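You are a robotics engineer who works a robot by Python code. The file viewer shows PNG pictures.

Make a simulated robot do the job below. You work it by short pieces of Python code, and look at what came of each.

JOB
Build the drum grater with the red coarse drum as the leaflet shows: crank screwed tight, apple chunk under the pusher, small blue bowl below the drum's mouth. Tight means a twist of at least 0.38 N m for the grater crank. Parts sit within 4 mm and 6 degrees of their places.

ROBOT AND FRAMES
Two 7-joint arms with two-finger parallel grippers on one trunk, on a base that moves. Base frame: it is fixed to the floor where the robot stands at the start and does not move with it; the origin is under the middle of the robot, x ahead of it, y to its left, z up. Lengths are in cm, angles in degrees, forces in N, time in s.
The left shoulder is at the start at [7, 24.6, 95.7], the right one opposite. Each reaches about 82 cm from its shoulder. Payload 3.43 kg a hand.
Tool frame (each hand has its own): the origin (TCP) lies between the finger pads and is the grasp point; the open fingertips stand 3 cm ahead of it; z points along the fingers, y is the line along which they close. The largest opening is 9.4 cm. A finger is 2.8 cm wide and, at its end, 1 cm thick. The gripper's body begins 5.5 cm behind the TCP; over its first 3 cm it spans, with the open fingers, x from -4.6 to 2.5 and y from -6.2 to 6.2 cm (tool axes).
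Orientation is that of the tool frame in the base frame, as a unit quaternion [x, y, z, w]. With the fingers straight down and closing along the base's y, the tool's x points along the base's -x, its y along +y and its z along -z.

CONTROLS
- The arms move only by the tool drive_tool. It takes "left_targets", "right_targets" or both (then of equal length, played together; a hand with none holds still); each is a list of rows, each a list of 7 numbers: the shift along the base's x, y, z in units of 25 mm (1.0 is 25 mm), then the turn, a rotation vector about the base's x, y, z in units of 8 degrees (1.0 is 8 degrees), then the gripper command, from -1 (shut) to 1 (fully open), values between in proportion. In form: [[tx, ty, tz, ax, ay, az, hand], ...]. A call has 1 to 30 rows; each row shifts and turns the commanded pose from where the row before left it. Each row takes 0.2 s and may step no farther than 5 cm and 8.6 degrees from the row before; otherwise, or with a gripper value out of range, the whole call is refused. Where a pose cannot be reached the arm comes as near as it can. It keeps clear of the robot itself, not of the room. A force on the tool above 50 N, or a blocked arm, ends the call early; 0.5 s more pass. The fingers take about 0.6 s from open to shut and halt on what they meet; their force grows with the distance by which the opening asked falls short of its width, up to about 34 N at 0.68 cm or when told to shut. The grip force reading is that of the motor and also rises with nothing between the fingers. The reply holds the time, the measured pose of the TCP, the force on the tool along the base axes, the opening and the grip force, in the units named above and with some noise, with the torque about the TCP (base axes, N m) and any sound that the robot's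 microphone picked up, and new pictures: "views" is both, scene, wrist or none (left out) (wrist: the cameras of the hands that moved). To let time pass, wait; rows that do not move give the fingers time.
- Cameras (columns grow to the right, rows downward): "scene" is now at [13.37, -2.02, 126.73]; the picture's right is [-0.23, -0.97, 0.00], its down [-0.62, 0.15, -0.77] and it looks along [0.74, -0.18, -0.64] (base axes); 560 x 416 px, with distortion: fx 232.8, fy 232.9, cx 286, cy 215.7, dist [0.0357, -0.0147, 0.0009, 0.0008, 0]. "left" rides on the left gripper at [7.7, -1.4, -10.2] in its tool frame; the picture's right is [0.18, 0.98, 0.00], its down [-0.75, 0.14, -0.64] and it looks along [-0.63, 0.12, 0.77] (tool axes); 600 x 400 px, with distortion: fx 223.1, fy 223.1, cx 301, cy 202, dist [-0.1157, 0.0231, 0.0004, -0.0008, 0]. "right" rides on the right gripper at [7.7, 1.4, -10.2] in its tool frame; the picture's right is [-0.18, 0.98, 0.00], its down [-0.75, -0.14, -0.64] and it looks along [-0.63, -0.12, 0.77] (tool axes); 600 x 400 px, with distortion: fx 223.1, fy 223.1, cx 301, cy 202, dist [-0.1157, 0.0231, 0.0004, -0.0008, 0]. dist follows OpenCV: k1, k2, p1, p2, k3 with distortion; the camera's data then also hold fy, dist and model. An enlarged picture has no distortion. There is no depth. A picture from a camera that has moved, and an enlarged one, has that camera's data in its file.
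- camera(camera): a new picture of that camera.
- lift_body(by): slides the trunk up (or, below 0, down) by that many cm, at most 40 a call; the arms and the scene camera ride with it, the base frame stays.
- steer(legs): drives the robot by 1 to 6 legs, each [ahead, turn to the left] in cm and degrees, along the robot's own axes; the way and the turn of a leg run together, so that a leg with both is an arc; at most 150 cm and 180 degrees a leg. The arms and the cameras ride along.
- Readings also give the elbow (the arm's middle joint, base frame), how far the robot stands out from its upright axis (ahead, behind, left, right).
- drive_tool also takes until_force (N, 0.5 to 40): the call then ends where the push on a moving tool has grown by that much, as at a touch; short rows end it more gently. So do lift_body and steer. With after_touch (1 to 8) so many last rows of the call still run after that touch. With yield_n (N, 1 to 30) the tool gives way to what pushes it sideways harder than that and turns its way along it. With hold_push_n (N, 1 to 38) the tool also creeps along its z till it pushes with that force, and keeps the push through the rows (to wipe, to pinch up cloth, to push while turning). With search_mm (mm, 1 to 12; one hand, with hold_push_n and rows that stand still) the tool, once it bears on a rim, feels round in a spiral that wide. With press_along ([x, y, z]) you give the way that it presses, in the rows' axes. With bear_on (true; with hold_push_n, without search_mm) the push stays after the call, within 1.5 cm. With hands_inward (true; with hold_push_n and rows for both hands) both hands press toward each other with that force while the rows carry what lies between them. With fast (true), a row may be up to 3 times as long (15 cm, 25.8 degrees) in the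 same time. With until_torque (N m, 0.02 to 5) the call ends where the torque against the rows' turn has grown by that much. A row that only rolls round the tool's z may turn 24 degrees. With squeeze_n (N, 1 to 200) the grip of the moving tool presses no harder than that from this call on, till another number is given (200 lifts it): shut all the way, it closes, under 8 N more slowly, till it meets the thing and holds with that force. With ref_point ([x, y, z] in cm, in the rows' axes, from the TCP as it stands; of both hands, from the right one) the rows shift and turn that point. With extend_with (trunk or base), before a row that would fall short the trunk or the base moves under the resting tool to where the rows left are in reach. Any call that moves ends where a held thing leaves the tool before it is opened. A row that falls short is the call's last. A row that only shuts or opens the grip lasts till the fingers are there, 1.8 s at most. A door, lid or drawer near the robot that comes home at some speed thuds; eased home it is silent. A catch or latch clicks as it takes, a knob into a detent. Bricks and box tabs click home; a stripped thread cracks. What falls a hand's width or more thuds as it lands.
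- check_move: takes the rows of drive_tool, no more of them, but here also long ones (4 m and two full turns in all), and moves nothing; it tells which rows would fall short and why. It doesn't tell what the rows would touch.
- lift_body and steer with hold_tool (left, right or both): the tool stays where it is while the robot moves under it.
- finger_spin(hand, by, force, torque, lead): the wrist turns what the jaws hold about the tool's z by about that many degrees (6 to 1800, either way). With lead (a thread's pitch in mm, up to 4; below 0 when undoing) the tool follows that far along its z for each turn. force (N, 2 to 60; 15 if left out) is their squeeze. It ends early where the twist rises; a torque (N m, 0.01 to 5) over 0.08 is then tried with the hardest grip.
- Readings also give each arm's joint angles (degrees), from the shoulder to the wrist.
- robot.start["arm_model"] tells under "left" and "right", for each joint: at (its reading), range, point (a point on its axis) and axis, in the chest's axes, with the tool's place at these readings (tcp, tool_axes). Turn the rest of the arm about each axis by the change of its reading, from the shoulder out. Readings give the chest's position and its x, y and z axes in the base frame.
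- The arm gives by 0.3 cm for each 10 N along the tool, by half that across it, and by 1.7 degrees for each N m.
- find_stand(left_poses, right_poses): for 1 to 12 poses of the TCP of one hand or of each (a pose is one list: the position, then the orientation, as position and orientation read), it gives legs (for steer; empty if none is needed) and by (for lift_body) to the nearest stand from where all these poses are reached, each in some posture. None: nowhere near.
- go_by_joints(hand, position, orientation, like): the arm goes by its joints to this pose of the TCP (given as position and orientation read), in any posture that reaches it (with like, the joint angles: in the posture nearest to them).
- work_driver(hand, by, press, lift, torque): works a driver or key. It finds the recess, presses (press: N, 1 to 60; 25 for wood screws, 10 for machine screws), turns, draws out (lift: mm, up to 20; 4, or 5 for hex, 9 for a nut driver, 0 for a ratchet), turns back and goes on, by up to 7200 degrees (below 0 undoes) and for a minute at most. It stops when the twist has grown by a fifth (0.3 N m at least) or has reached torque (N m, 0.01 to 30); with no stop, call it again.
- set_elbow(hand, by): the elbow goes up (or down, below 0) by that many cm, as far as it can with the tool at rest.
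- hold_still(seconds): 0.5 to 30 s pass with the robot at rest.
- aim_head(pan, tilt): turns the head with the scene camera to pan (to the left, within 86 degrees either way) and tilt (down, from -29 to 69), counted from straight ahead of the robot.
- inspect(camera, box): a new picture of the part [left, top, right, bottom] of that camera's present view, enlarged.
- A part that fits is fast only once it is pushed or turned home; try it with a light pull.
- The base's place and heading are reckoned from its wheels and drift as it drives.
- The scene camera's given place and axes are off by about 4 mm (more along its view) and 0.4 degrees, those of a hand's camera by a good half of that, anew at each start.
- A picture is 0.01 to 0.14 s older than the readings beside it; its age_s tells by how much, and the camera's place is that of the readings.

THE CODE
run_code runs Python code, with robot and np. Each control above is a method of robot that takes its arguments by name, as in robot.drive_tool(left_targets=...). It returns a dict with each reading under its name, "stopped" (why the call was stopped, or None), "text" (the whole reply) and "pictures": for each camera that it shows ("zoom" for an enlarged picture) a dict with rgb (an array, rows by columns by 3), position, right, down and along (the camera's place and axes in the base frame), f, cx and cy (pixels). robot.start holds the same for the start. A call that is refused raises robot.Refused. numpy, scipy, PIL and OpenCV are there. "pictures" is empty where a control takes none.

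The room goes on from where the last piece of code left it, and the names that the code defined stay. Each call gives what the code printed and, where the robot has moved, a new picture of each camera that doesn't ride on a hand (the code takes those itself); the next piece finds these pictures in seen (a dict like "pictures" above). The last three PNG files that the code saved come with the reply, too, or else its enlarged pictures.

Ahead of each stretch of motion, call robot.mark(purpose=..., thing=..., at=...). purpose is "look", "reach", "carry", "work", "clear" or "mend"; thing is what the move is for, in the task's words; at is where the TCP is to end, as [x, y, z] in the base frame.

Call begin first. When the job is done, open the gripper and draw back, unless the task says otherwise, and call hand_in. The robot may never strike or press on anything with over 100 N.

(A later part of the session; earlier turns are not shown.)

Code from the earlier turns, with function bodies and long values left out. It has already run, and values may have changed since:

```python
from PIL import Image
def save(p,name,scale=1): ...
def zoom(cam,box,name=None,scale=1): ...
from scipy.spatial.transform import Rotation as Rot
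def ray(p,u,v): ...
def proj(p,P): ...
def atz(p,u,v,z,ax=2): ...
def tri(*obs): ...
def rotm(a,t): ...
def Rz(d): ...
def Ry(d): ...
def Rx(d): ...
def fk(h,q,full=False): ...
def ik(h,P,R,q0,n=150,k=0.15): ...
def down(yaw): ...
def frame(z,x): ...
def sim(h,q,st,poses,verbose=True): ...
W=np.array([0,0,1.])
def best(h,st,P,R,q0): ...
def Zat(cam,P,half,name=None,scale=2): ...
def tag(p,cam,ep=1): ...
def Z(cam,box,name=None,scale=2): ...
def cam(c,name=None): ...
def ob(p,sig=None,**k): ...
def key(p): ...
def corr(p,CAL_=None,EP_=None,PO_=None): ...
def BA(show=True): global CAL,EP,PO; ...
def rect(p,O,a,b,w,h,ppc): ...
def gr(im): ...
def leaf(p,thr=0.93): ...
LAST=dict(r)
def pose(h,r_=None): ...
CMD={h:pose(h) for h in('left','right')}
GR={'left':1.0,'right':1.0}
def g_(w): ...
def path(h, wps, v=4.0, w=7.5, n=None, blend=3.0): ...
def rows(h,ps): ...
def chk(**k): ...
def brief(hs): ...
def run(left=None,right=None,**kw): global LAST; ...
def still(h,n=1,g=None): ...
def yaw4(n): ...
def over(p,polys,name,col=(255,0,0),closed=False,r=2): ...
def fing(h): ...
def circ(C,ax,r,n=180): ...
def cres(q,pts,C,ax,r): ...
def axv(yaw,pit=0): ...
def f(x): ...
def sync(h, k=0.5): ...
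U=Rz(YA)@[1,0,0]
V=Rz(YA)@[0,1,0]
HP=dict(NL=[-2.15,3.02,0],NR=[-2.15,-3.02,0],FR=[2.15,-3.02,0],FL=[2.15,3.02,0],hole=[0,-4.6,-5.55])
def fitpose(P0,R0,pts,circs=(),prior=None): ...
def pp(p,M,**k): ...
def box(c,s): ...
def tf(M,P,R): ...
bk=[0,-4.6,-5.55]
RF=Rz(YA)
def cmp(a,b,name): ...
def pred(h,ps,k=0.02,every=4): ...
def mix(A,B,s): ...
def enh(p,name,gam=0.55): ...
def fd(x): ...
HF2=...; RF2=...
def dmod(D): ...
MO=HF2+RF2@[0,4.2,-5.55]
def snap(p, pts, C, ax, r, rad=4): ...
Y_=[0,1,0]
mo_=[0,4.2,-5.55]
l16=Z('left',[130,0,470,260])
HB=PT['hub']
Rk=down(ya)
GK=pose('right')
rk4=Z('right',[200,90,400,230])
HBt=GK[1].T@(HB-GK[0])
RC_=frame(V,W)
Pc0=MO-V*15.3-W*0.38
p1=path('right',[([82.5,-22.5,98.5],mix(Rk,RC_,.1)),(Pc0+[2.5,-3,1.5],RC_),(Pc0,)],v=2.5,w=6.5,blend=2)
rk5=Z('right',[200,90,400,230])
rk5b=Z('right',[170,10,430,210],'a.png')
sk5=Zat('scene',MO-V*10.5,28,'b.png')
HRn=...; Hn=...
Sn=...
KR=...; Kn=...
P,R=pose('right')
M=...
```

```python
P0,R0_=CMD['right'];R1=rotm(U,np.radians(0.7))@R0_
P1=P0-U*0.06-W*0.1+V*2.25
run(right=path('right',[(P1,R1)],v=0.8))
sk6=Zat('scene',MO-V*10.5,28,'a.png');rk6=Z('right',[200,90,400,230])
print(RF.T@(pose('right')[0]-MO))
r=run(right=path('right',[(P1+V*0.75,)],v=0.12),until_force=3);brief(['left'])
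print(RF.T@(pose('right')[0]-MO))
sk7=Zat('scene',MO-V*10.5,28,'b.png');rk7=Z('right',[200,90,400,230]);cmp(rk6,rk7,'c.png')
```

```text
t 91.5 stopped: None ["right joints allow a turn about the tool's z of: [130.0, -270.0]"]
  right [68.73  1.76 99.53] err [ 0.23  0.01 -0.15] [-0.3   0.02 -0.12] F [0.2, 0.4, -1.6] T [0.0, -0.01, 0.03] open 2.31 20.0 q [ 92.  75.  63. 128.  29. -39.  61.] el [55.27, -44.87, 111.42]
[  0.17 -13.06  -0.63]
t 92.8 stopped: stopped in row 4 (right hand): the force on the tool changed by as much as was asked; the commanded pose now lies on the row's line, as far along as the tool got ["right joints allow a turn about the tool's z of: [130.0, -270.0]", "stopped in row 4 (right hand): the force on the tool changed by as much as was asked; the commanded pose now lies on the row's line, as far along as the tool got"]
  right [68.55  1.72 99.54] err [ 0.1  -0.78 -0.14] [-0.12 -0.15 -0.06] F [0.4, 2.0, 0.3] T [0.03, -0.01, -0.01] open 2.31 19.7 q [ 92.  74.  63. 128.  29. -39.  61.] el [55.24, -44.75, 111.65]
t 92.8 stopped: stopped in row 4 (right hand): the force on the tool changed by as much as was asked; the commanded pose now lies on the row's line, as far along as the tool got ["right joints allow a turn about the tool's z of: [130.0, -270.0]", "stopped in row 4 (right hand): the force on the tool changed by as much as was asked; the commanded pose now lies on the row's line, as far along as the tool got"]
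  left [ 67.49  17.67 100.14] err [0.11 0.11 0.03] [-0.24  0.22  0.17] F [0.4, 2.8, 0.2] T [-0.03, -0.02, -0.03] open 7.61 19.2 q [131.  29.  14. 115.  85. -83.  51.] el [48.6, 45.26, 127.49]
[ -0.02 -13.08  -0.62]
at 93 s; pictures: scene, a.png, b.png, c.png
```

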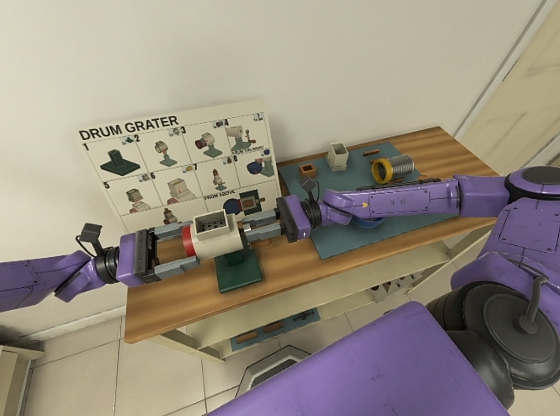

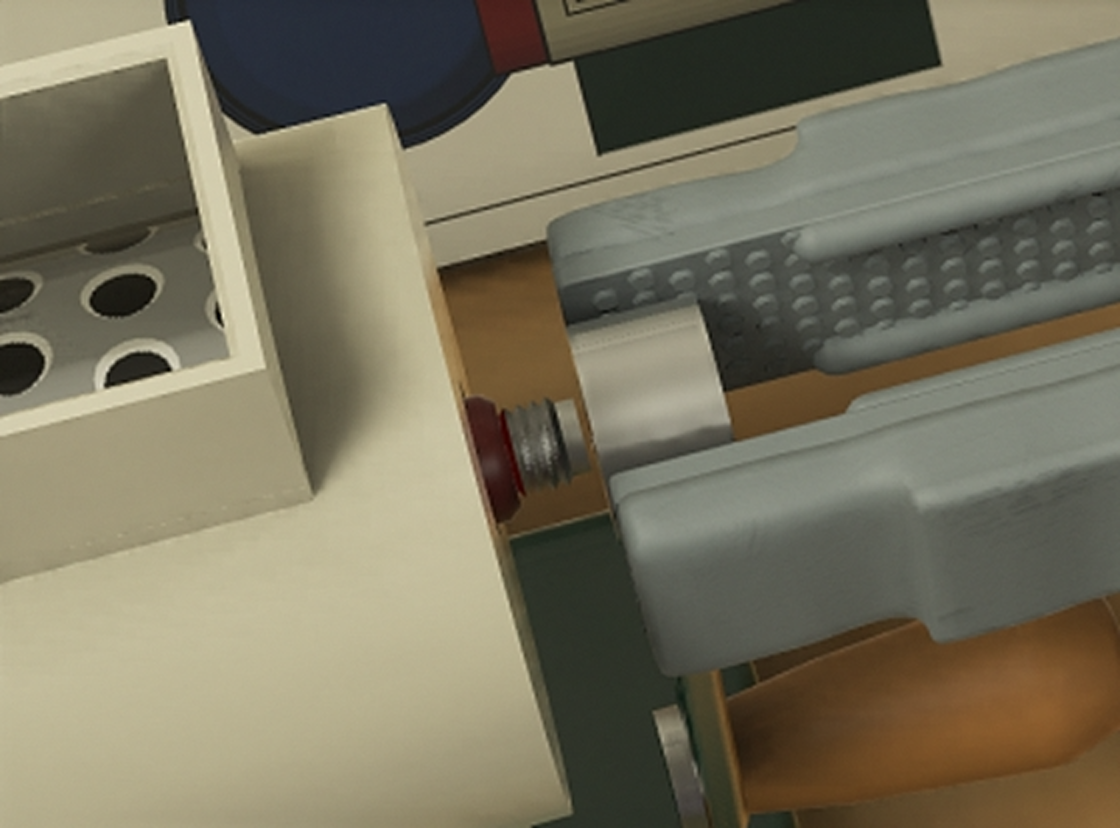

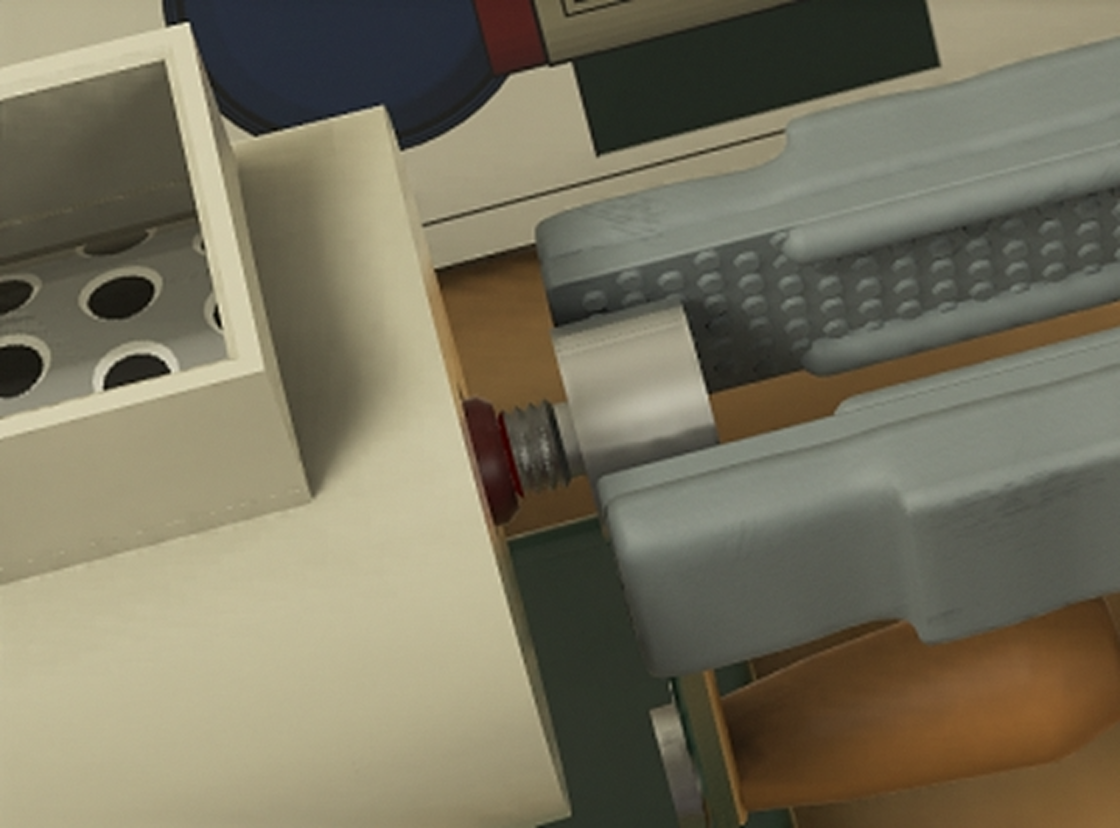

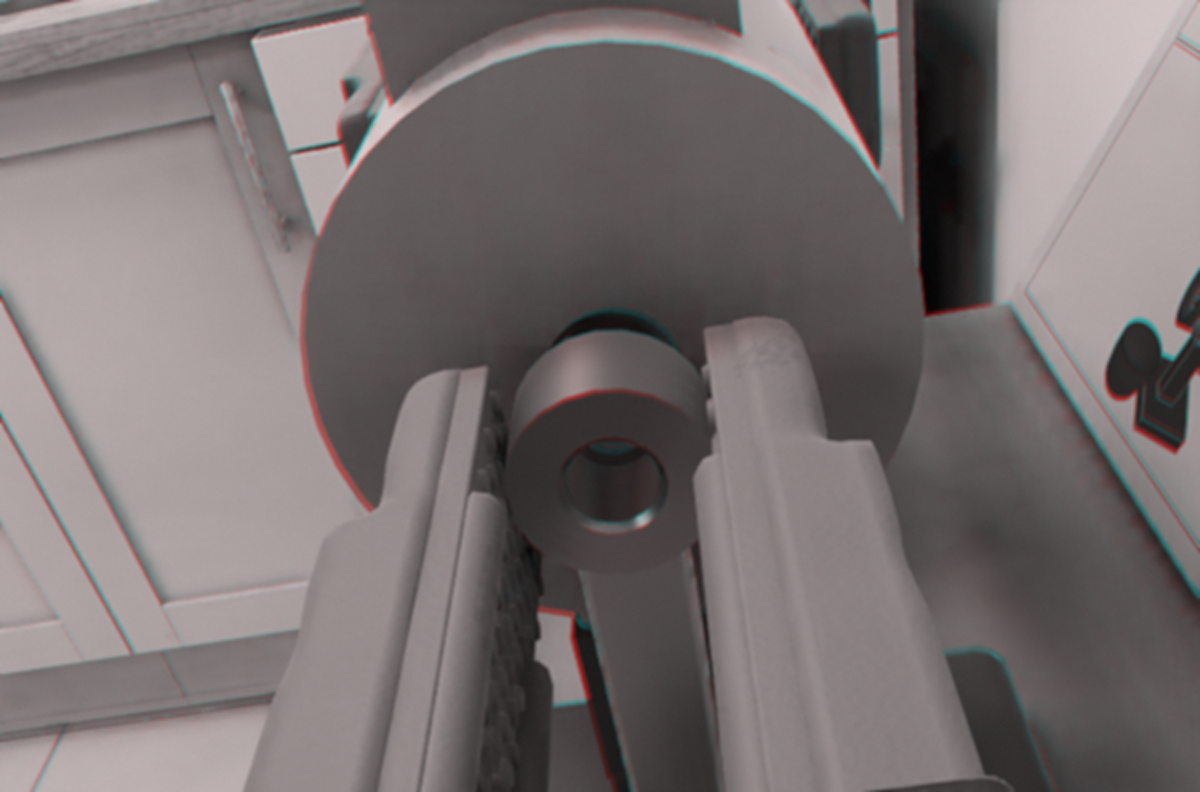

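```python
robot.mark(purpose='work',thing='grater crank',at=[float(x) for x in MO-V*12.2-W*0.6])
A=rotm(U,np.radians(0.6))@V
PL0=CMD['left'][0]+V*0.08;RL0=frame(-A,W)
def RLr(t): return rotm(-A,np.radians(t))@RL0
TH=0
def stroke(t0,t1,adv,step=15,g=-1):
    n=int(np.ceil(abs(t1-t0)/step));P0,R0_=CMD['right']
    return [(PL0,RLr(t0+(t1-t0)*i/n),g) for i in range(1,n+1)],[(P0+A*adv*i/n,R0_,-1) for i in range(1,n+1)]
P0,R0_=CMD['right']
run(left=[(PL0,RL0,-1)],right=[(P0+V*0.17,R0_,-1)])
l,r_=stroke(0,210,0.1);chk(left=l)
l,r_=stroke(0,-110,0.1);chk(left=l)
l,r_=stroke(0,105,0.07,step=12)
r=run(left=l,right=r_,until_torque=0.2);print(RF.T@(pose('right')[0]-MO))
sk8=Zat('scene',MO-V*10.5,28,'b.png');rk8=Z('right',[200,90,400,230]);cmp(rk7,rk8,'c.png');s17=Zat('scene',MO-V*3,60,'a.png')
```

```text
t 93.5 stopped: None ["left joints allow a turn about the tool's z of: [290.0, -120.0]", "right joints allow a turn about the tool's z of: [130.0, -270.0]"]
  left [ 67.27  17.73 100.14] err [-0.1   0.09  0.03] [-0.26  0.2   0.06] F [-0.3, 1.6, -1.0] T [0.02, 0.03, -0.06] open 7.61 19.1 q [132.  29.  13. 115.  85. -83.  51.] el [48.11, 45.31, 127.56]
  right [68.66  1.83 99.5 ] err [ 0.12 -0.06 -0.04] [ 0.17  0.06 -0.06] F [1.3, -1.7, 0.0] T [0.02, -0.04, -0.07] open 2.31 20.1 q [ 92.  74.  63. 128.  29. -39.  61.] el [55.24, -44.75, 111.65]
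every row is in reach
every row is in reach
t 95.9 stopped: None ["left joints allow a turn about the tool's z of: [120.0, -220.0]", "right joints allow a turn about the tool's z of: [130.0, -270.0]"]
  left [ 67.34  17.77 100.15] err [-0.03  0.13  0.04] [ 0.13  0.43 -0.03] F [-2.1, 0.0, -3.2] T [0.26, 0.12, -0.11] open 7.61 19.2 q [131.  32.  15. 115.  80. -79. -53.] el [47.7, 46.48, 126.76]
  right [68.56  1.89 99.77] err [ 0.03 -0.07  0.23] [ 0.4  -0.04 -0.06] F [-0.6, -1.8, 2.3] T [0.14, -0.08, -0.09] open 2.28 19.0 q [ 92.  74.  64. 128.  30. -39.  60.] el [55.23, -44.98, 111.53]
[  0.01 -12.92  -0.39]
at 96 s; pictures: scene, b.png, c.png, a.png
```

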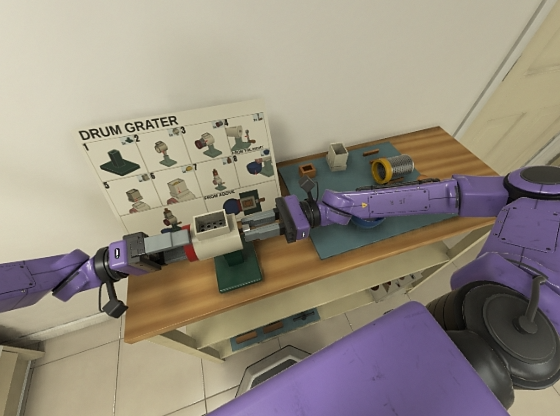

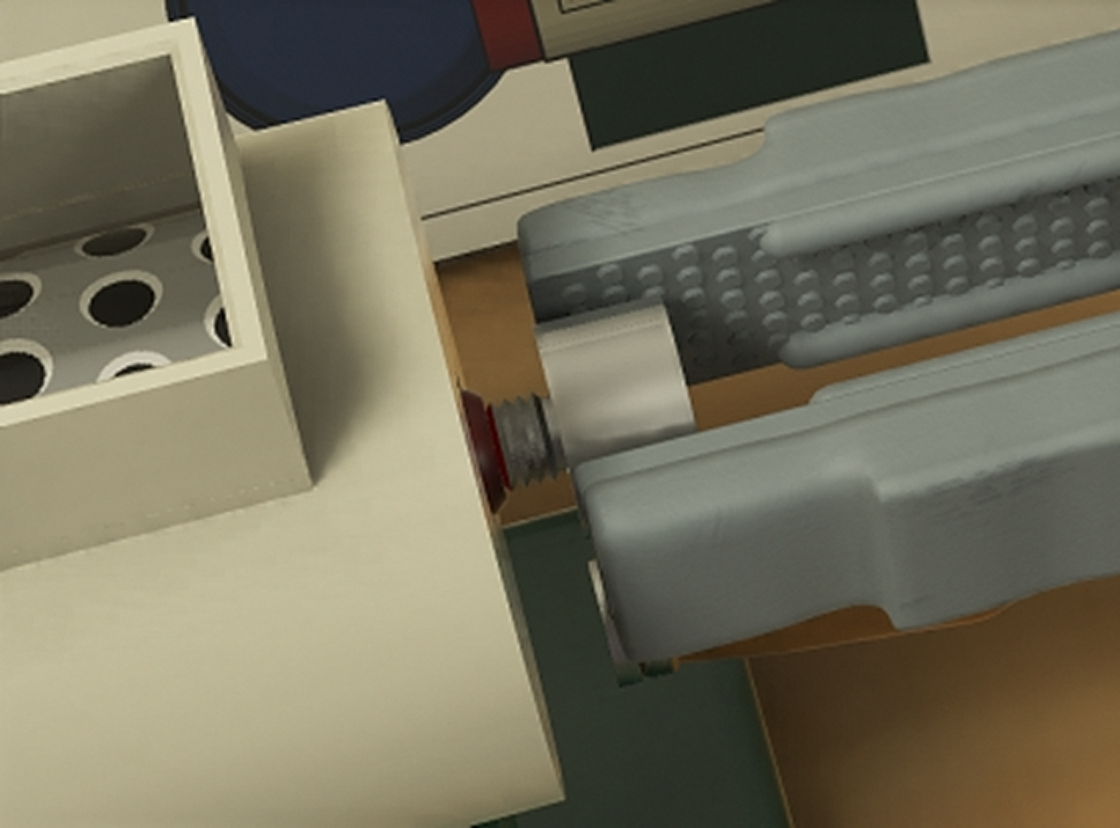

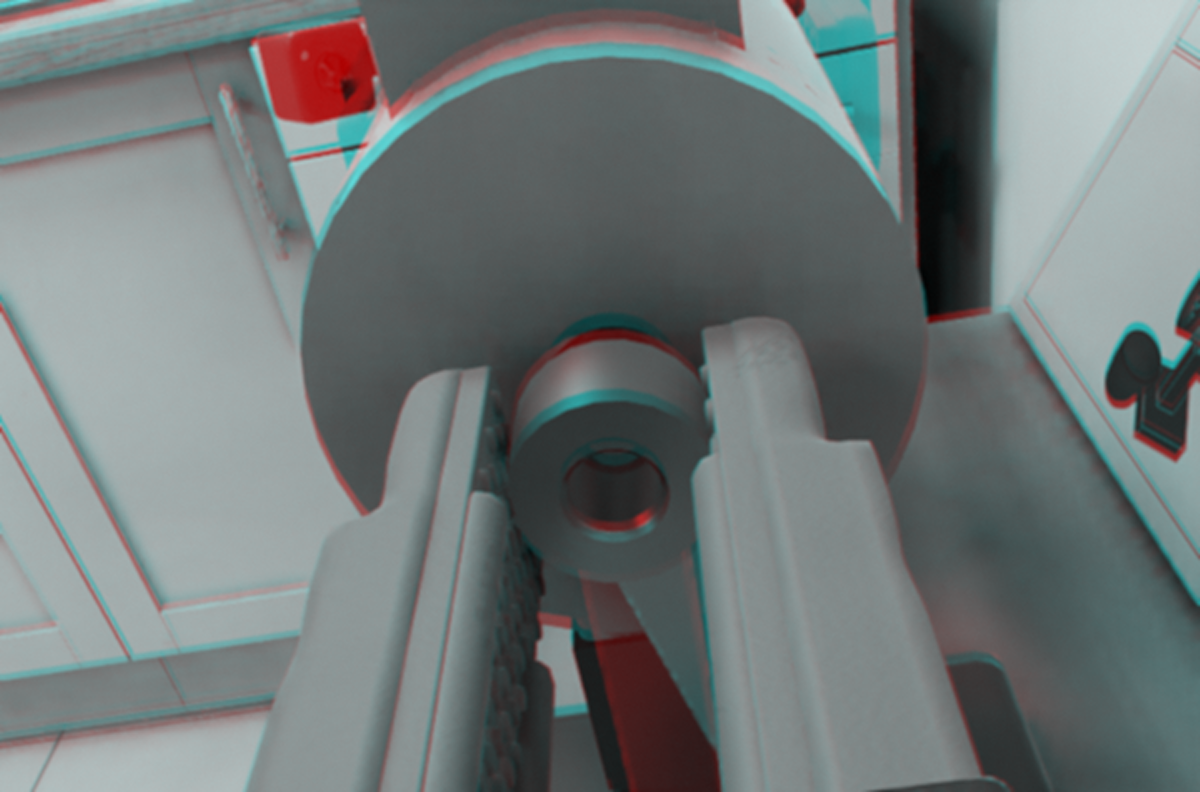

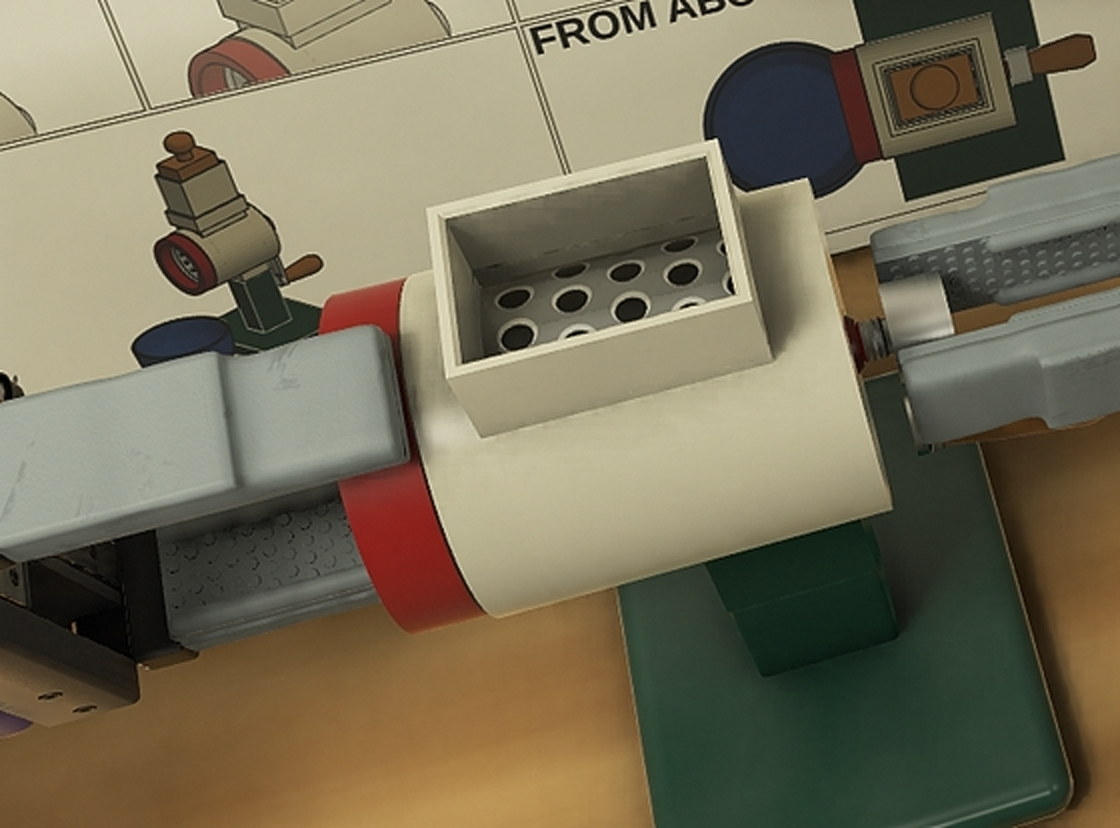

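```python
def back(t0,t1):
    n=int(np.ceil(abs(t1-t0)/22));go=g_(8.7)
    return run(left=[(PL0,RLr(t0),go)]+[(PL0,RLr(t0+(t1-t0)*i/n),go) for i in range(1,n+1)])
back(105,-105);brief(['right'])
def gapview(name=None):
    p=Zat('scene',MO-V*9.6,22)
    d=corr(p)['position']-(MO-V*9.6);e=np.cross(V,d);e/=np.linalg.norm(e)
    im=rect(corr(p),MO-V*8.3+e*1.7-W*.2,-V,-e,3.6,3.4,110)
    if name: Image.fromarray(im).save(name)
    return im
def gv(p):
    d=corr(p)['position']-(MO-V*9.6);e=np.cross(V,d);e/=np.linalg.norm(e)
    return rect(corr(p),MO-V*8.3+e*1.7-W*.2,-V,-e,3.6,3.4,110)
GV=[gv(sk7),gv(sk8),gapview()];Image.fromarray(np.hstack(GV[-3:])).save('a.png')
l17=Z('left',[130,0,470,260],'b.png');s18=Zat('scene',MO-V*3,60,'c.png')
```

```text
t 99.0 stopped: None ["left joints allow a turn about the tool's z of: [330.0, -10.0]"]
  left [ 67.37  17.73 100.09] err [ 0.    0.09 -0.02] [ 0.18  0.27 -0.15] F [0.5, -0.1, -0.1] T [-0.02, 0.01, 0.01] open 8.67 0.1 q [132.  27.  12. 115.  86. -84. 156.] el [48.73, 44.91, 128.26]
t 99.0 stopped: None ["left joints allow a turn about the tool's z of: [330.0, -10.0]"]
  right [68.57  1.91 99.8 ] err [ 0.04 -0.05  0.26] [0.05 0.06 0.06] F [-0.2, 0.1, 0.9] T [0.02, -0.01, 0.0] open 2.28 18.9 q [ 92.  74.  63. 128.  29. -39.  61.] el [55.37, -44.87, 111.3]
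at 99 s; pictures: scene, a.png, b.png, c.png
```

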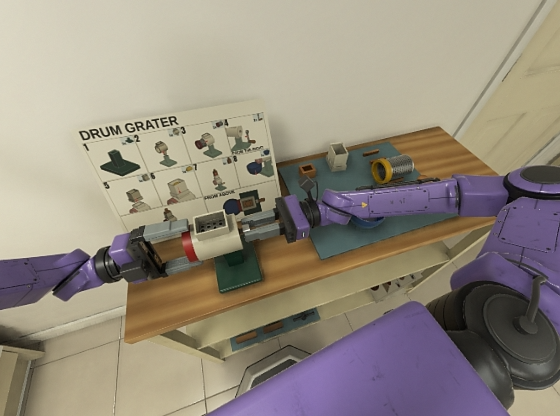

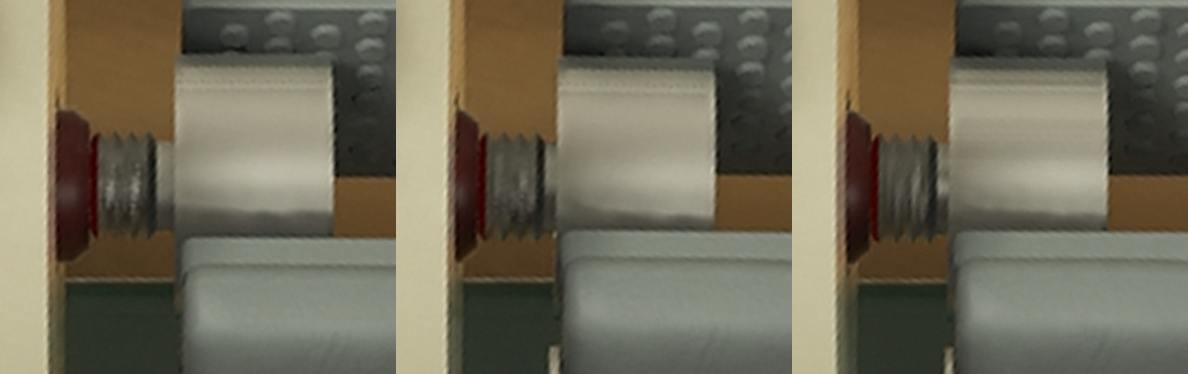

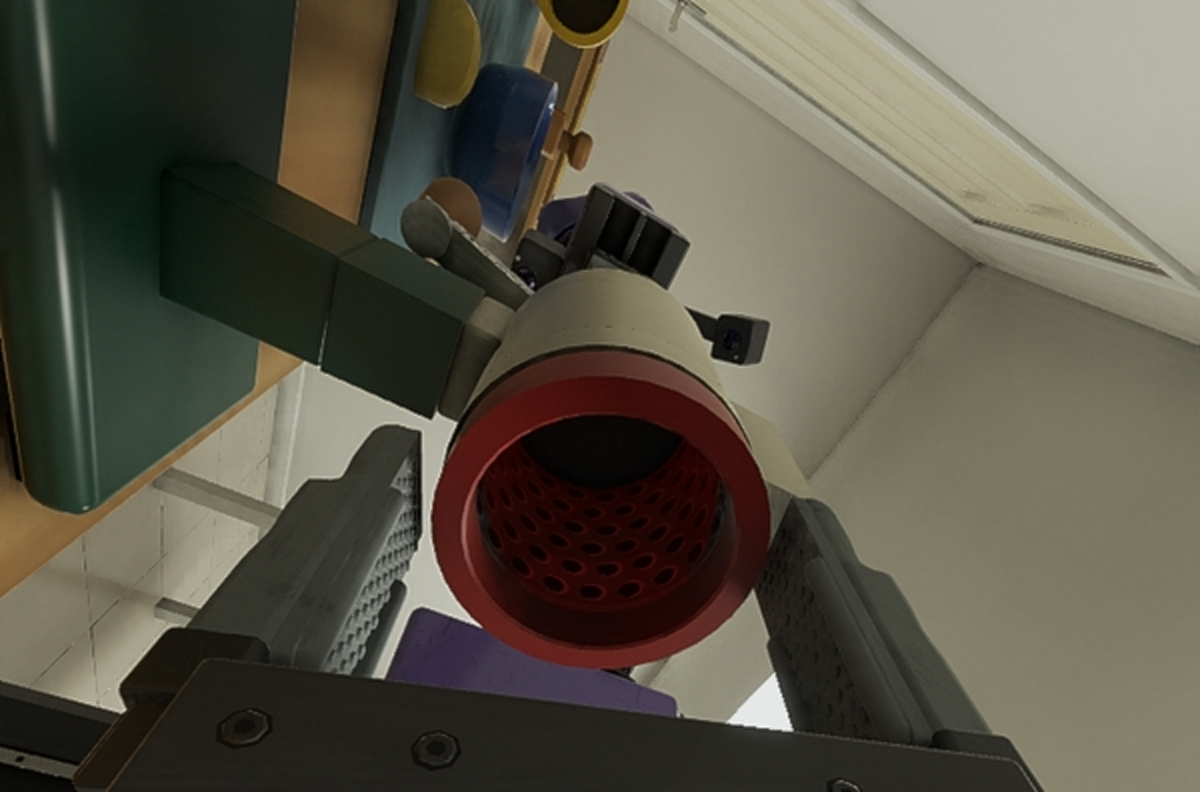

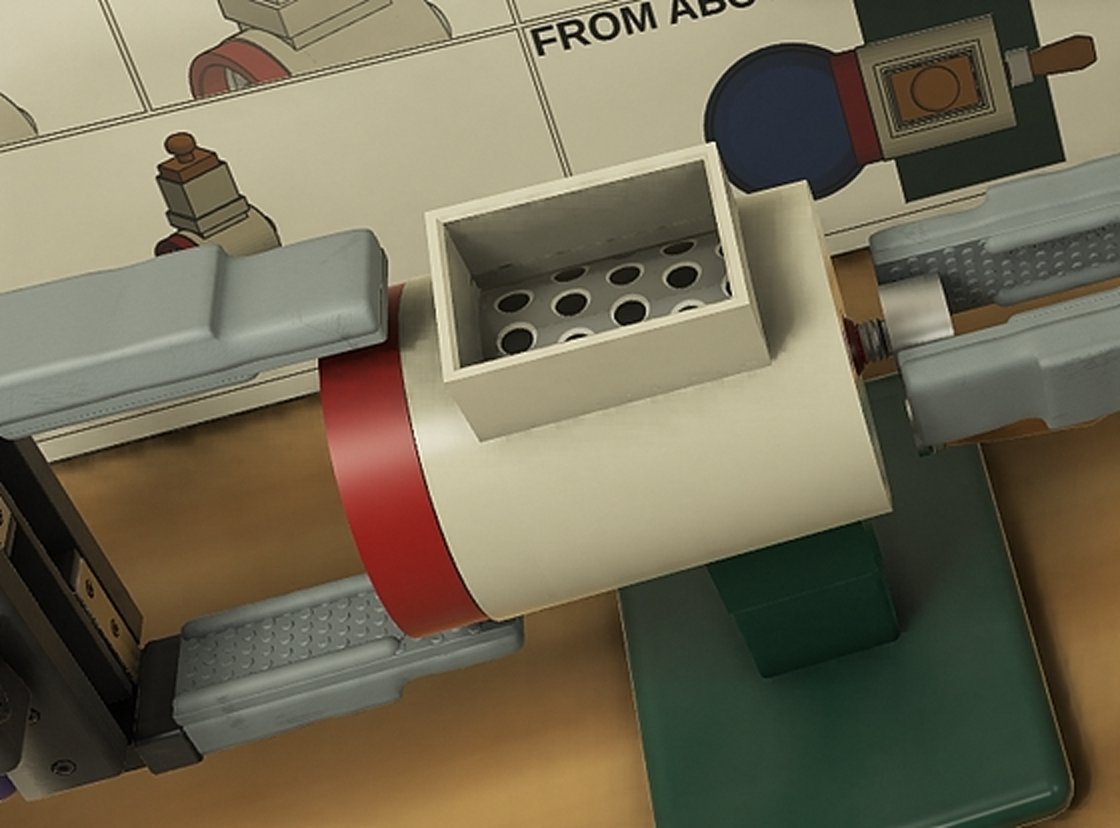

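```python
Dn,DRn=fitpose(MO+V*1.7,RF,[],[(l17,[0,0,0],Y_,3.82,[(431,515),(470,420),(600,374),(720,415),(771,515),(730,615),(605,669),(475,622)]),(s18,[0,0,0],Y_,3.82,[(320,390),(340,500),(375,590),(410,636)]),(s18,[0,-1.62,0],Y_,3.82,[(402,370),(430,490),(465,590)])],prior=[1,1,1,.3,.3,.3])
print('ring',RF.T@(Dn-MO),'left',RF.T@(pose('left')[0]-MO))
def fwd(t0,t1,adv,tq=0.2,step=18):
    l,r_=stroke(t0,t1,adv,step=step);r=run(left=l,right=r_,until_torque=tq);GV.append(gapview());return r
run(left=[(PL0,RLr(-105),-1)],squeeze_n=16)
r=fwd(-105,50,0.1)
if not r['stopped'] and np.linalg.norm(r['right_contact_force'])<5 and abs(r['right_wrist_torque'][1])<0.15:
    r=fwd(50,210,0.11)
Image.fromarray(np.hstack(GV[-3:])).save('a.png');rk9=Z('right',[200,90,400,230]);cmp(rk8,rk9,'c.png')
```

```text
fit rms 1.89 max 6.4
ring [0.02 1.66 0.11] left [ 0.01  2.97 -0.07]
t 100.2 stopped: None ["left joints allow a turn about the tool's z of: [330.0, -10.0]"]
  left [ 67.38  17.77 100.04] err [ 0.01  0.13 -0.07] [ 0.19  0.35 -0.07] F [-0.4, -0.1, 0.1] T [0.0, 0.01, -0.01] open 7.56 17.0 q [132.  27.  12. 115.  86. -84. 156.] el [48.76, 44.77, 127.68]
t 103.2 stopped: None ["left joints allow a turn about the tool's z of: [240.0, -170.0]", "right joints allow a turn about the tool's z of: [130.0, -270.0]"]
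  left [ 67.51  17.73 100.1 ] err [ 0.14  0.09 -0.01] [-0.18  0.61 -0.23] F [-1.2, 2.0, 0.0] T [0.09, 0.08, -0.18] open 7.56 17.1 q [132.  29.  14. 115.  84. -82.   2.] el [48.38, 45.74, 127.44]
  right [68.62  2.1  99.7 ] err [0.1  0.04 0.16] [-0.06 -0.06 -0.17] F [2.9, -2.4, 1.9] T [-0.04, -0.07, -0.12] open 2.28 19.2 q [ 92.  74.  64. 128.  29. -38.  60.] el [55.2, -44.47, 111.57]
t 105.5 stopped: None ["left joints allow a turn about the tool's z of: [80.0, -330.0]", "right joints allow a turn about the tool's z of: [130.0, -270.0]"]
  left [ 67.4   17.81 100.07] err [ 0.03  0.17 -0.04] [ 0.24  0.59 -0.21] F [-1.2, 0.8, -1.3] T [0.08, 0.14, -0.04] open 7.56 16.4 q [ 129.   38.   20.  115.   73.  -74. -156.] el [46.68, 48.69, 125.35]
  right [68.54  2.16 99.63] err [ 0.02 -0.01  0.09] [ 0.29 -0.05 -0.06] F [1.9, -2.2, 3.2] T [0.16, -0.09, -0.05] open 2.28 19.5 q [ 91.  74.  64. 128.  30. -38.  60.] el [55.32, -44.56, 111.3]
at 106 s; pictures: scene, a.png, c.png
```

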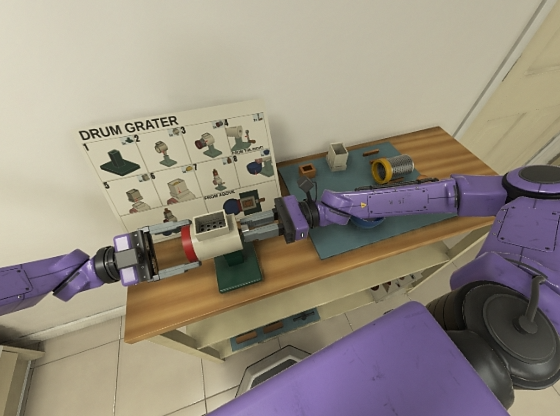

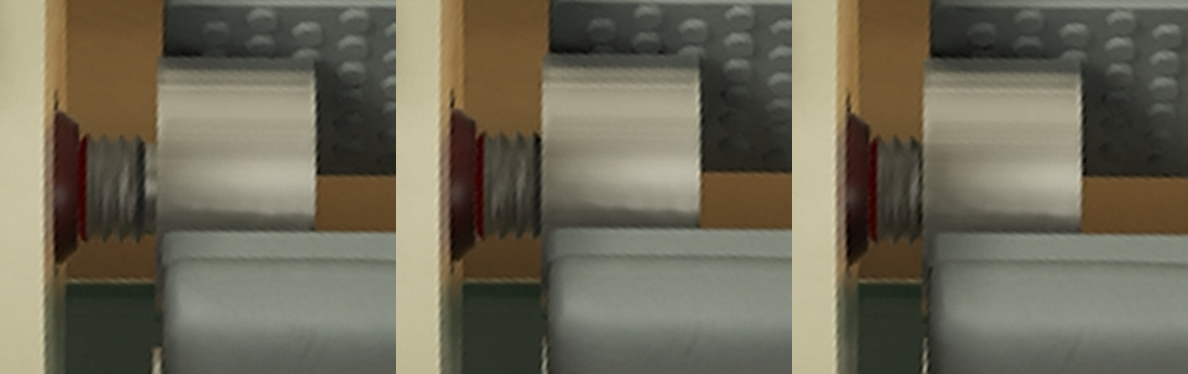

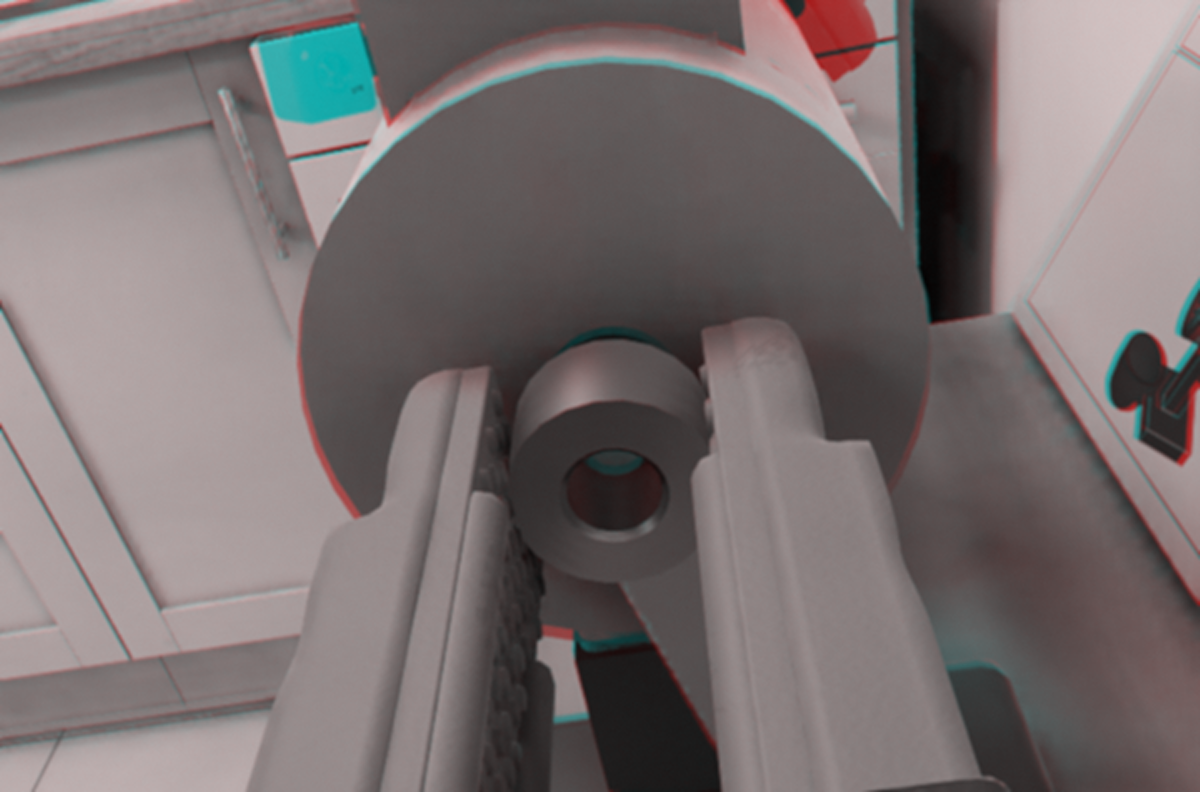

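```python
back(210,-105)
run(left=[(PL0,RLr(-105),-1)])
r=fwd(-105,210,0.16,step=20)
Image.fromarray(np.hstack(GV[-3:])).save('a.png');rk10=Z('right',[200,90,400,230]);cmp(rk9,rk10,'c.png')
```

```text
t 109.5 stopped: None ["left joints allow a turn about the tool's z of: [330.0, -10.0]"]
  left [67.45 17.84 99.98] err [ 0.08  0.2  -0.13] [ 0.24  0.69 -0.24] F [0.5, 0.0, -0.5] T [0.01, 0.01, -0.02] open 8.73 0.0 q [133.  26.  12. 115.  87. -85. 157.] el [48.66, 44.5, 128.15]
t 111.1 stopped: None ["left joints allow a turn about the tool's z of: [330.0, -10.0]"]
  left [ 67.42  17.69 100.12] err [0.05 0.05 0.01] [-0.05  0.35 -0.04] F [0.8, -1.0, 1.2] T [-0.18, 0.08, 0.01] open 7.58 17.3 q [133.  27.  12. 115.  87. -85. 156.] el [48.78, 44.55, 128.3]
t 111.9 stopped: stopped in row 2 (left hand): the torque grew by the amount asked; the commanded pose is now the measured one ["left joints allow a turn about the tool's z of: [330.0, -10.0]", "right joints allow a turn about the tool's z of: [130.0, -270.0]", 'stopped in row 2 (left hand): the torque grew by the amount asked; the commanded pose is now the measured one']
  left [ 67.3   17.71 100.14] err [-0.07  0.07  0.03] [  3.4  -48.2   -0.91] F [-3.0, -0.4, -0.2] T [-0.04, -0.02, -0.01] open 7.61 18.1 q [132.  27.  13. 115.  86. -84. 153.] el [48.94, 44.91, 128.07]
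  right [68.51  2.26 99.65] err [ 0.01 -0.07  0.11] [ 0.05  0.18 -0.29] F [2.6, 0.6, -2.6] T [-0.16, 0.05, -0.38] open 2.28 19.5 q [ 92.  74.  64. 128.  30. -37.  60.] el [55.45, -44.7, 111.54]
at 112 s; pictures: scene, a.png, c.png
```

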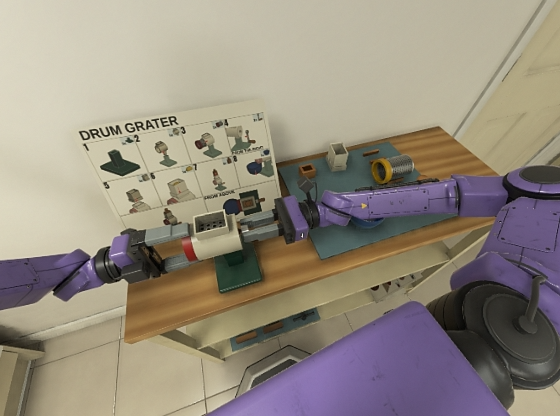

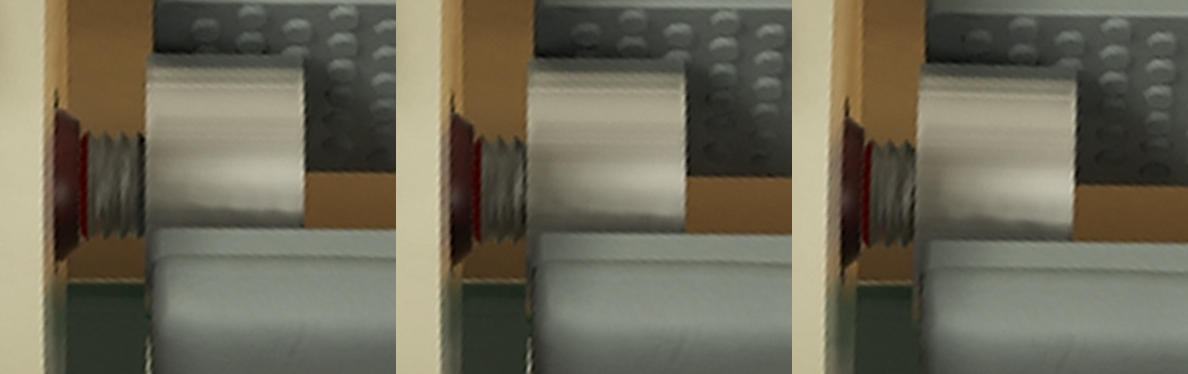

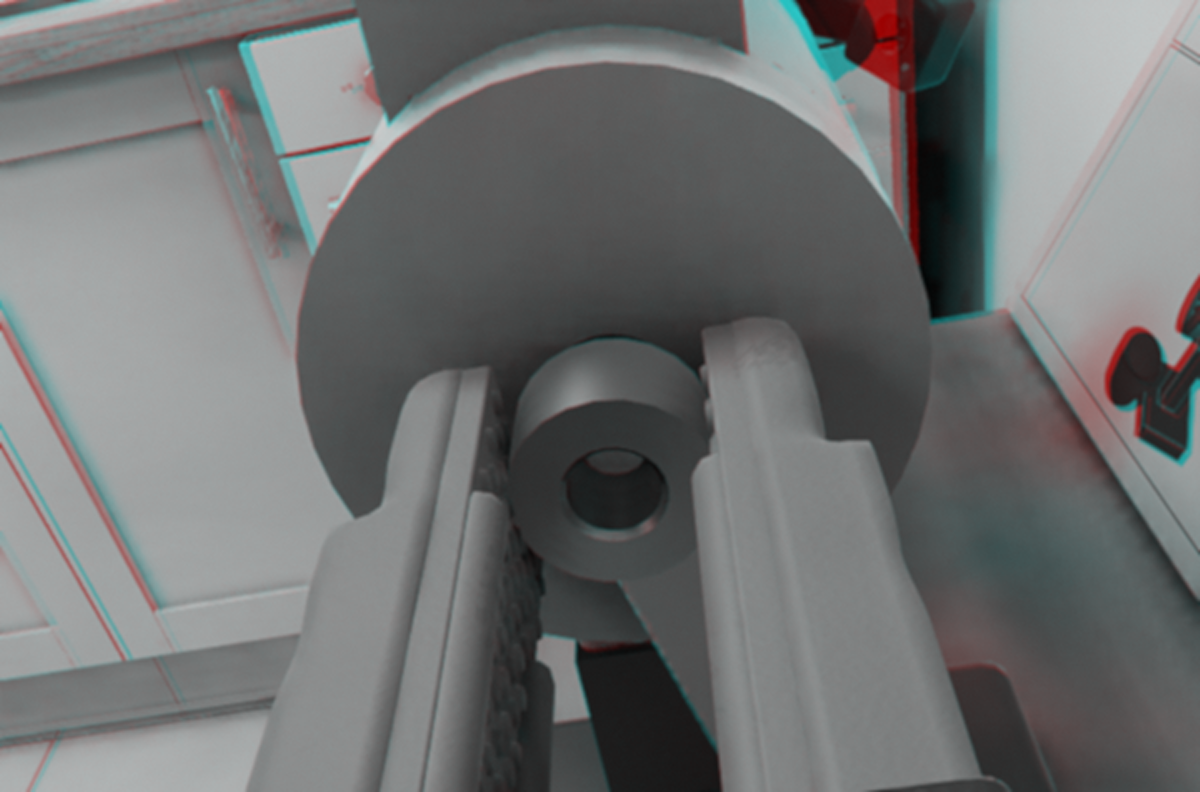

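```python
def relax(h,k=0.8,keep=np.zeros(3),twist=False):
    F=np.array(LAST[h+'_contact_force'])-keep;T=np.array(LAST[h+'_wrist_torque'])
    if not twist: T=T-A*(T@A)
    P,R=CMD[h];return [(P+k*(0.015*F+0.015*A*(F@A)),Rot.from_rotvec(np.radians(1.7*k*T)).as_matrix()@R,GR[h])]
def thL():
    x=RL0.T@pose('left')[1][:,0];t=np.degrees(np.arctan2(x[1],x[0]));return t+360 if LAST['left_joint angles'][6]<-60 and t<0 else t
def stroke(t0,t1,adv,step=15,g=-1):
    n=int(np.ceil(abs(t1-t0)/step))+3;sp=np.minimum(1,np.minimum(np.arange(1,n+1)/5,np.arange(n,0,-1)/3));s=np.cumsum(sp)/sp.sum();P0,R0_=CMD['right']
    return [(PL0,RLr(t0+(t1-t0)*i),g) for i in s],[(P0+A*adv*i,R0_,-1) for i in s]
t0=thL();print(t0)
run(right=relax('right'),left=[(PL0,RLr(t0),-1)])
r=fwd(t0,210,0.12,tq=0.25,step=16)
Image.fromarray(np.hstack(GV[-3:])).save('a.png');rk11=Z('right',[200,90,400,230]);cmp(rk10,rk11,'c.png')
```

```text
-101.67241821581537
t 112.7 stopped: None ["left joints allow a turn about the tool's z of: [330.0, -10.0]", "right joints allow a turn about the tool's z of: [130.0, -270.0]"]
  left [ 67.33  17.71 100.09] err [-0.04  0.07 -0.02] [-0.29  0.72 -0.18] F [-3.6, 0.4, 2.4] T [-0.08, -0.11, -0.17] open 7.61 17.5 q [132.  28.  13. 115.  86. -84. 153.] el [48.73, 44.86, 127.96]
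  right [68.52  2.27 99.66] err [-0.02 -0.    0.04] [0.27 0.07 0.34] F [1.1, 1.0, -1.1] T [-0.02, 0.05, -0.17] open 2.28 18.9 q [ 91.  74.  64. 128.  30. -37.  59.] el [55.45, -44.7, 111.54]
t 118.9 stopped: None ["left joints allow a turn about the tool's z of: [80.0, -330.0]", "right joints allow a turn about the tool's z of: [130.0, -270.0]"]
  left [ 67.29  17.65 100.23] err [-0.08  0.01  0.12] [-0.09  1.05  0.07] F [-1.5, 0.8, 3.2] T [-0.02, 0.17, -0.22] open 7.61 17.5 q [ 129.   38.   20.  115.   73.  -74. -156.] el [46.66, 48.55, 124.92]
  right [68.57  2.48 99.7 ] err [0.04 0.09 0.08] [ 0.22 -0.22  0.29] F [2.5, 0.5, 3.4] T [0.07, -0.03, -0.03] open 2.24 19.2 q [ 92.  73.  64. 128.  30. -37.  59.] el [55.53, -44.69, 111.51]
at 119 s; pictures: scene, a.png, c.png
```

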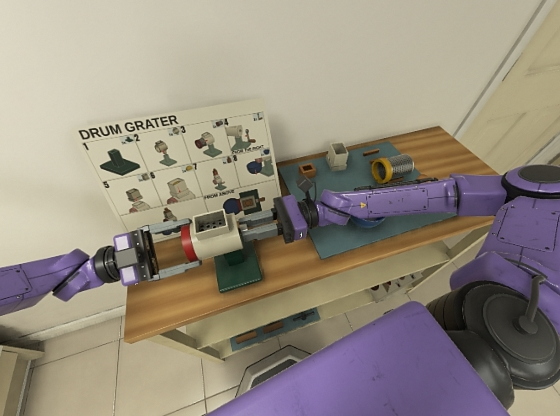

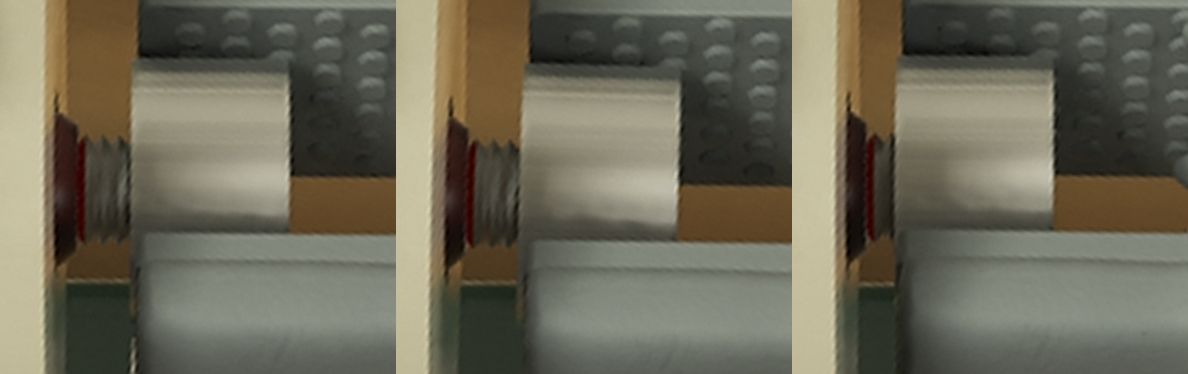

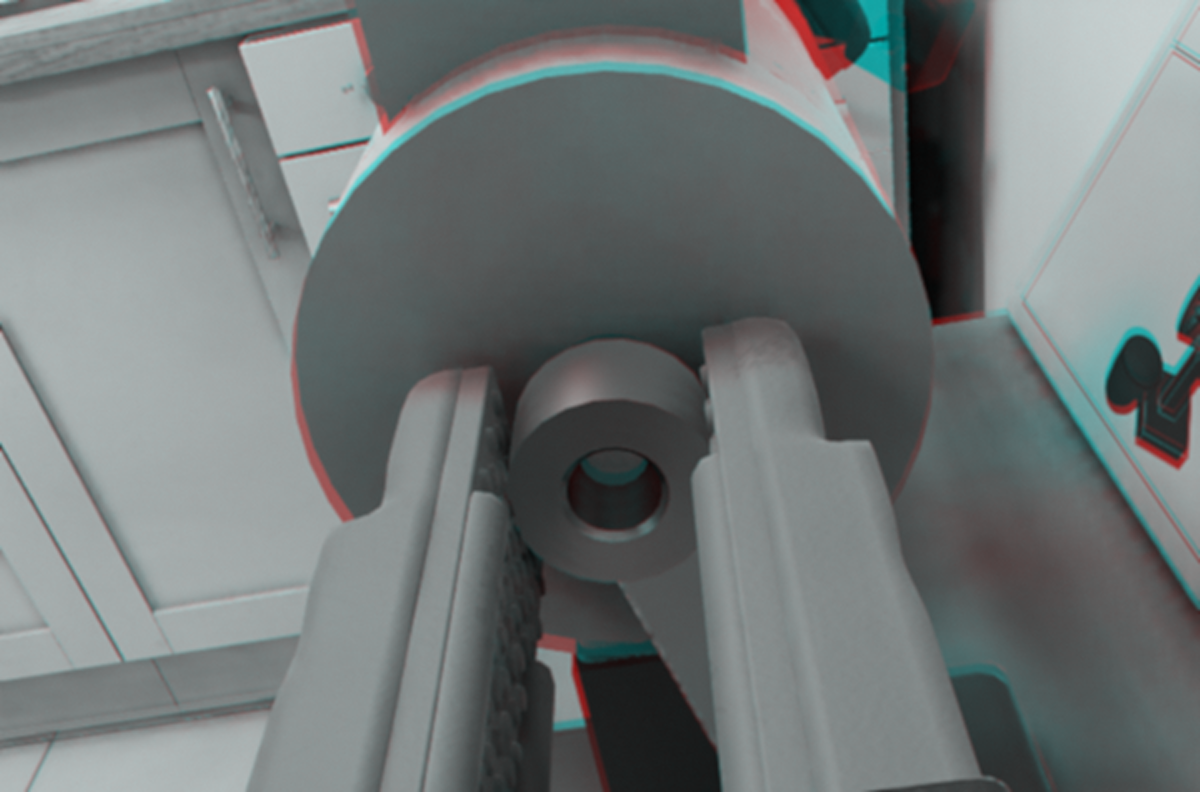

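```python
back(210,-105);brief(['right'])
PL0=PL0+np.array([-0.02,0,0.04])
run(left=[(PL0,RLr(-105),-1)],right=relax('right',0.7,keep=np.array([0,0,0.])))
r=fwd(-105,150,0.15,tq=0.25,step=16)
if not r['stopped'] and abs(r['right_wrist_torque'][1])<0.16: r=fwd(150,210,0.04,tq=0.22,step=8)
Image.fromarray(np.hstack(GV[-3:])).save('a.png');rk12=Z('right',[200,90,400,230]);cmp(rk11,rk12,'c.png')
```

```text
t 122.9 stopped: None ["left joints allow a turn about the tool's z of: [330.0, -10.0]"]
  left [67.42 17.45 99.89] err [ 0.05 -0.19 -0.22] [0.04 1.17 0.28] F [-0.4, -0.2, 0.4] T [0.0, 0.0, 0.05] open 8.68 0.2 q [132.  27.  13. 115.  87. -84. 156.] el [48.55, 44.79, 127.95]
t 122.9 stopped: None ["left joints allow a turn about the tool's z of: [330.0, -10.0]"]
  right [68.58  2.47 99.68] err [0.05 0.08 0.06] [ 0.5  -0.04  0.35] F [1.2, -0.2, 4.6] T [0.12, 0.04, -0.04] open 2.24 19.1 q [ 91.  73.  64. 128.  30. -38.  59.] el [55.76, -44.27, 111.31]
t 123.8 stopped: None ["left joints allow a turn about the tool's z of: [330.0, -10.0]", "right joints allow a turn about the tool's z of: [130.0, -270.0]"]
  left [ 67.41  17.63 100.2 ] err [ 0.06 -0.01  0.05] [-0.2   1.41  0.39] F [-0.3, 0.3, 0.2] T [0.02, 0.05, 0.0] open 7.73 13.7 q [132.  27.  13. 115.  86. -83. 156.] el [48.67, 44.96, 127.77]
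  right [68.59  2.48 99.7 ] err [0.05 0.09 0.03] [ 0.07 -0.    0.57] F [0.4, 0.4, 0.6] T [0.03, -0.01, 0.03] open 2.24 19.0 q [ 92.  73.  64. 128.  30. -37.  59.] el [55.66, -44.34, 111.62]
t 125.3 stopped: stopped in row 6 (left hand): the torque grew by the amount asked; the commanded pose is now the measured one ["left joints allow a turn about the tool's z of: [360.0, -40.0]", "right joints allow a turn about the tool's z of: [130.0, -270.0]", 'stopped in row 6 (left hand): the torque grew by the amount asked; the commanded pose is now the measured one']
  left [ 67.17  17.59 100.05] err [-0.18 -0.05 -0.1 ] [   9.94 -128.89   -1.02] F [-1.3, -0.3, 0.3] T [0.03, -0.1, -0.03] open 7.61 16.1 q [132.  27.  12. 116.  87. -84. 131.] el [48.64, 44.86, 128.08]
  right [68.6   2.44 99.71] err [ 0.07 -0.1   0.04] [-0.17  0.11  0.22] F [0.8, -0.3, -0.2] T [-0.15, 0.05, -0.11] open 2.24 19.1 q [ 92.  73.  64. 128.  30. -37.  60.] el [55.8, -44.57, 111.49]
at 125 s; pictures: scene, a.png, c.png
```

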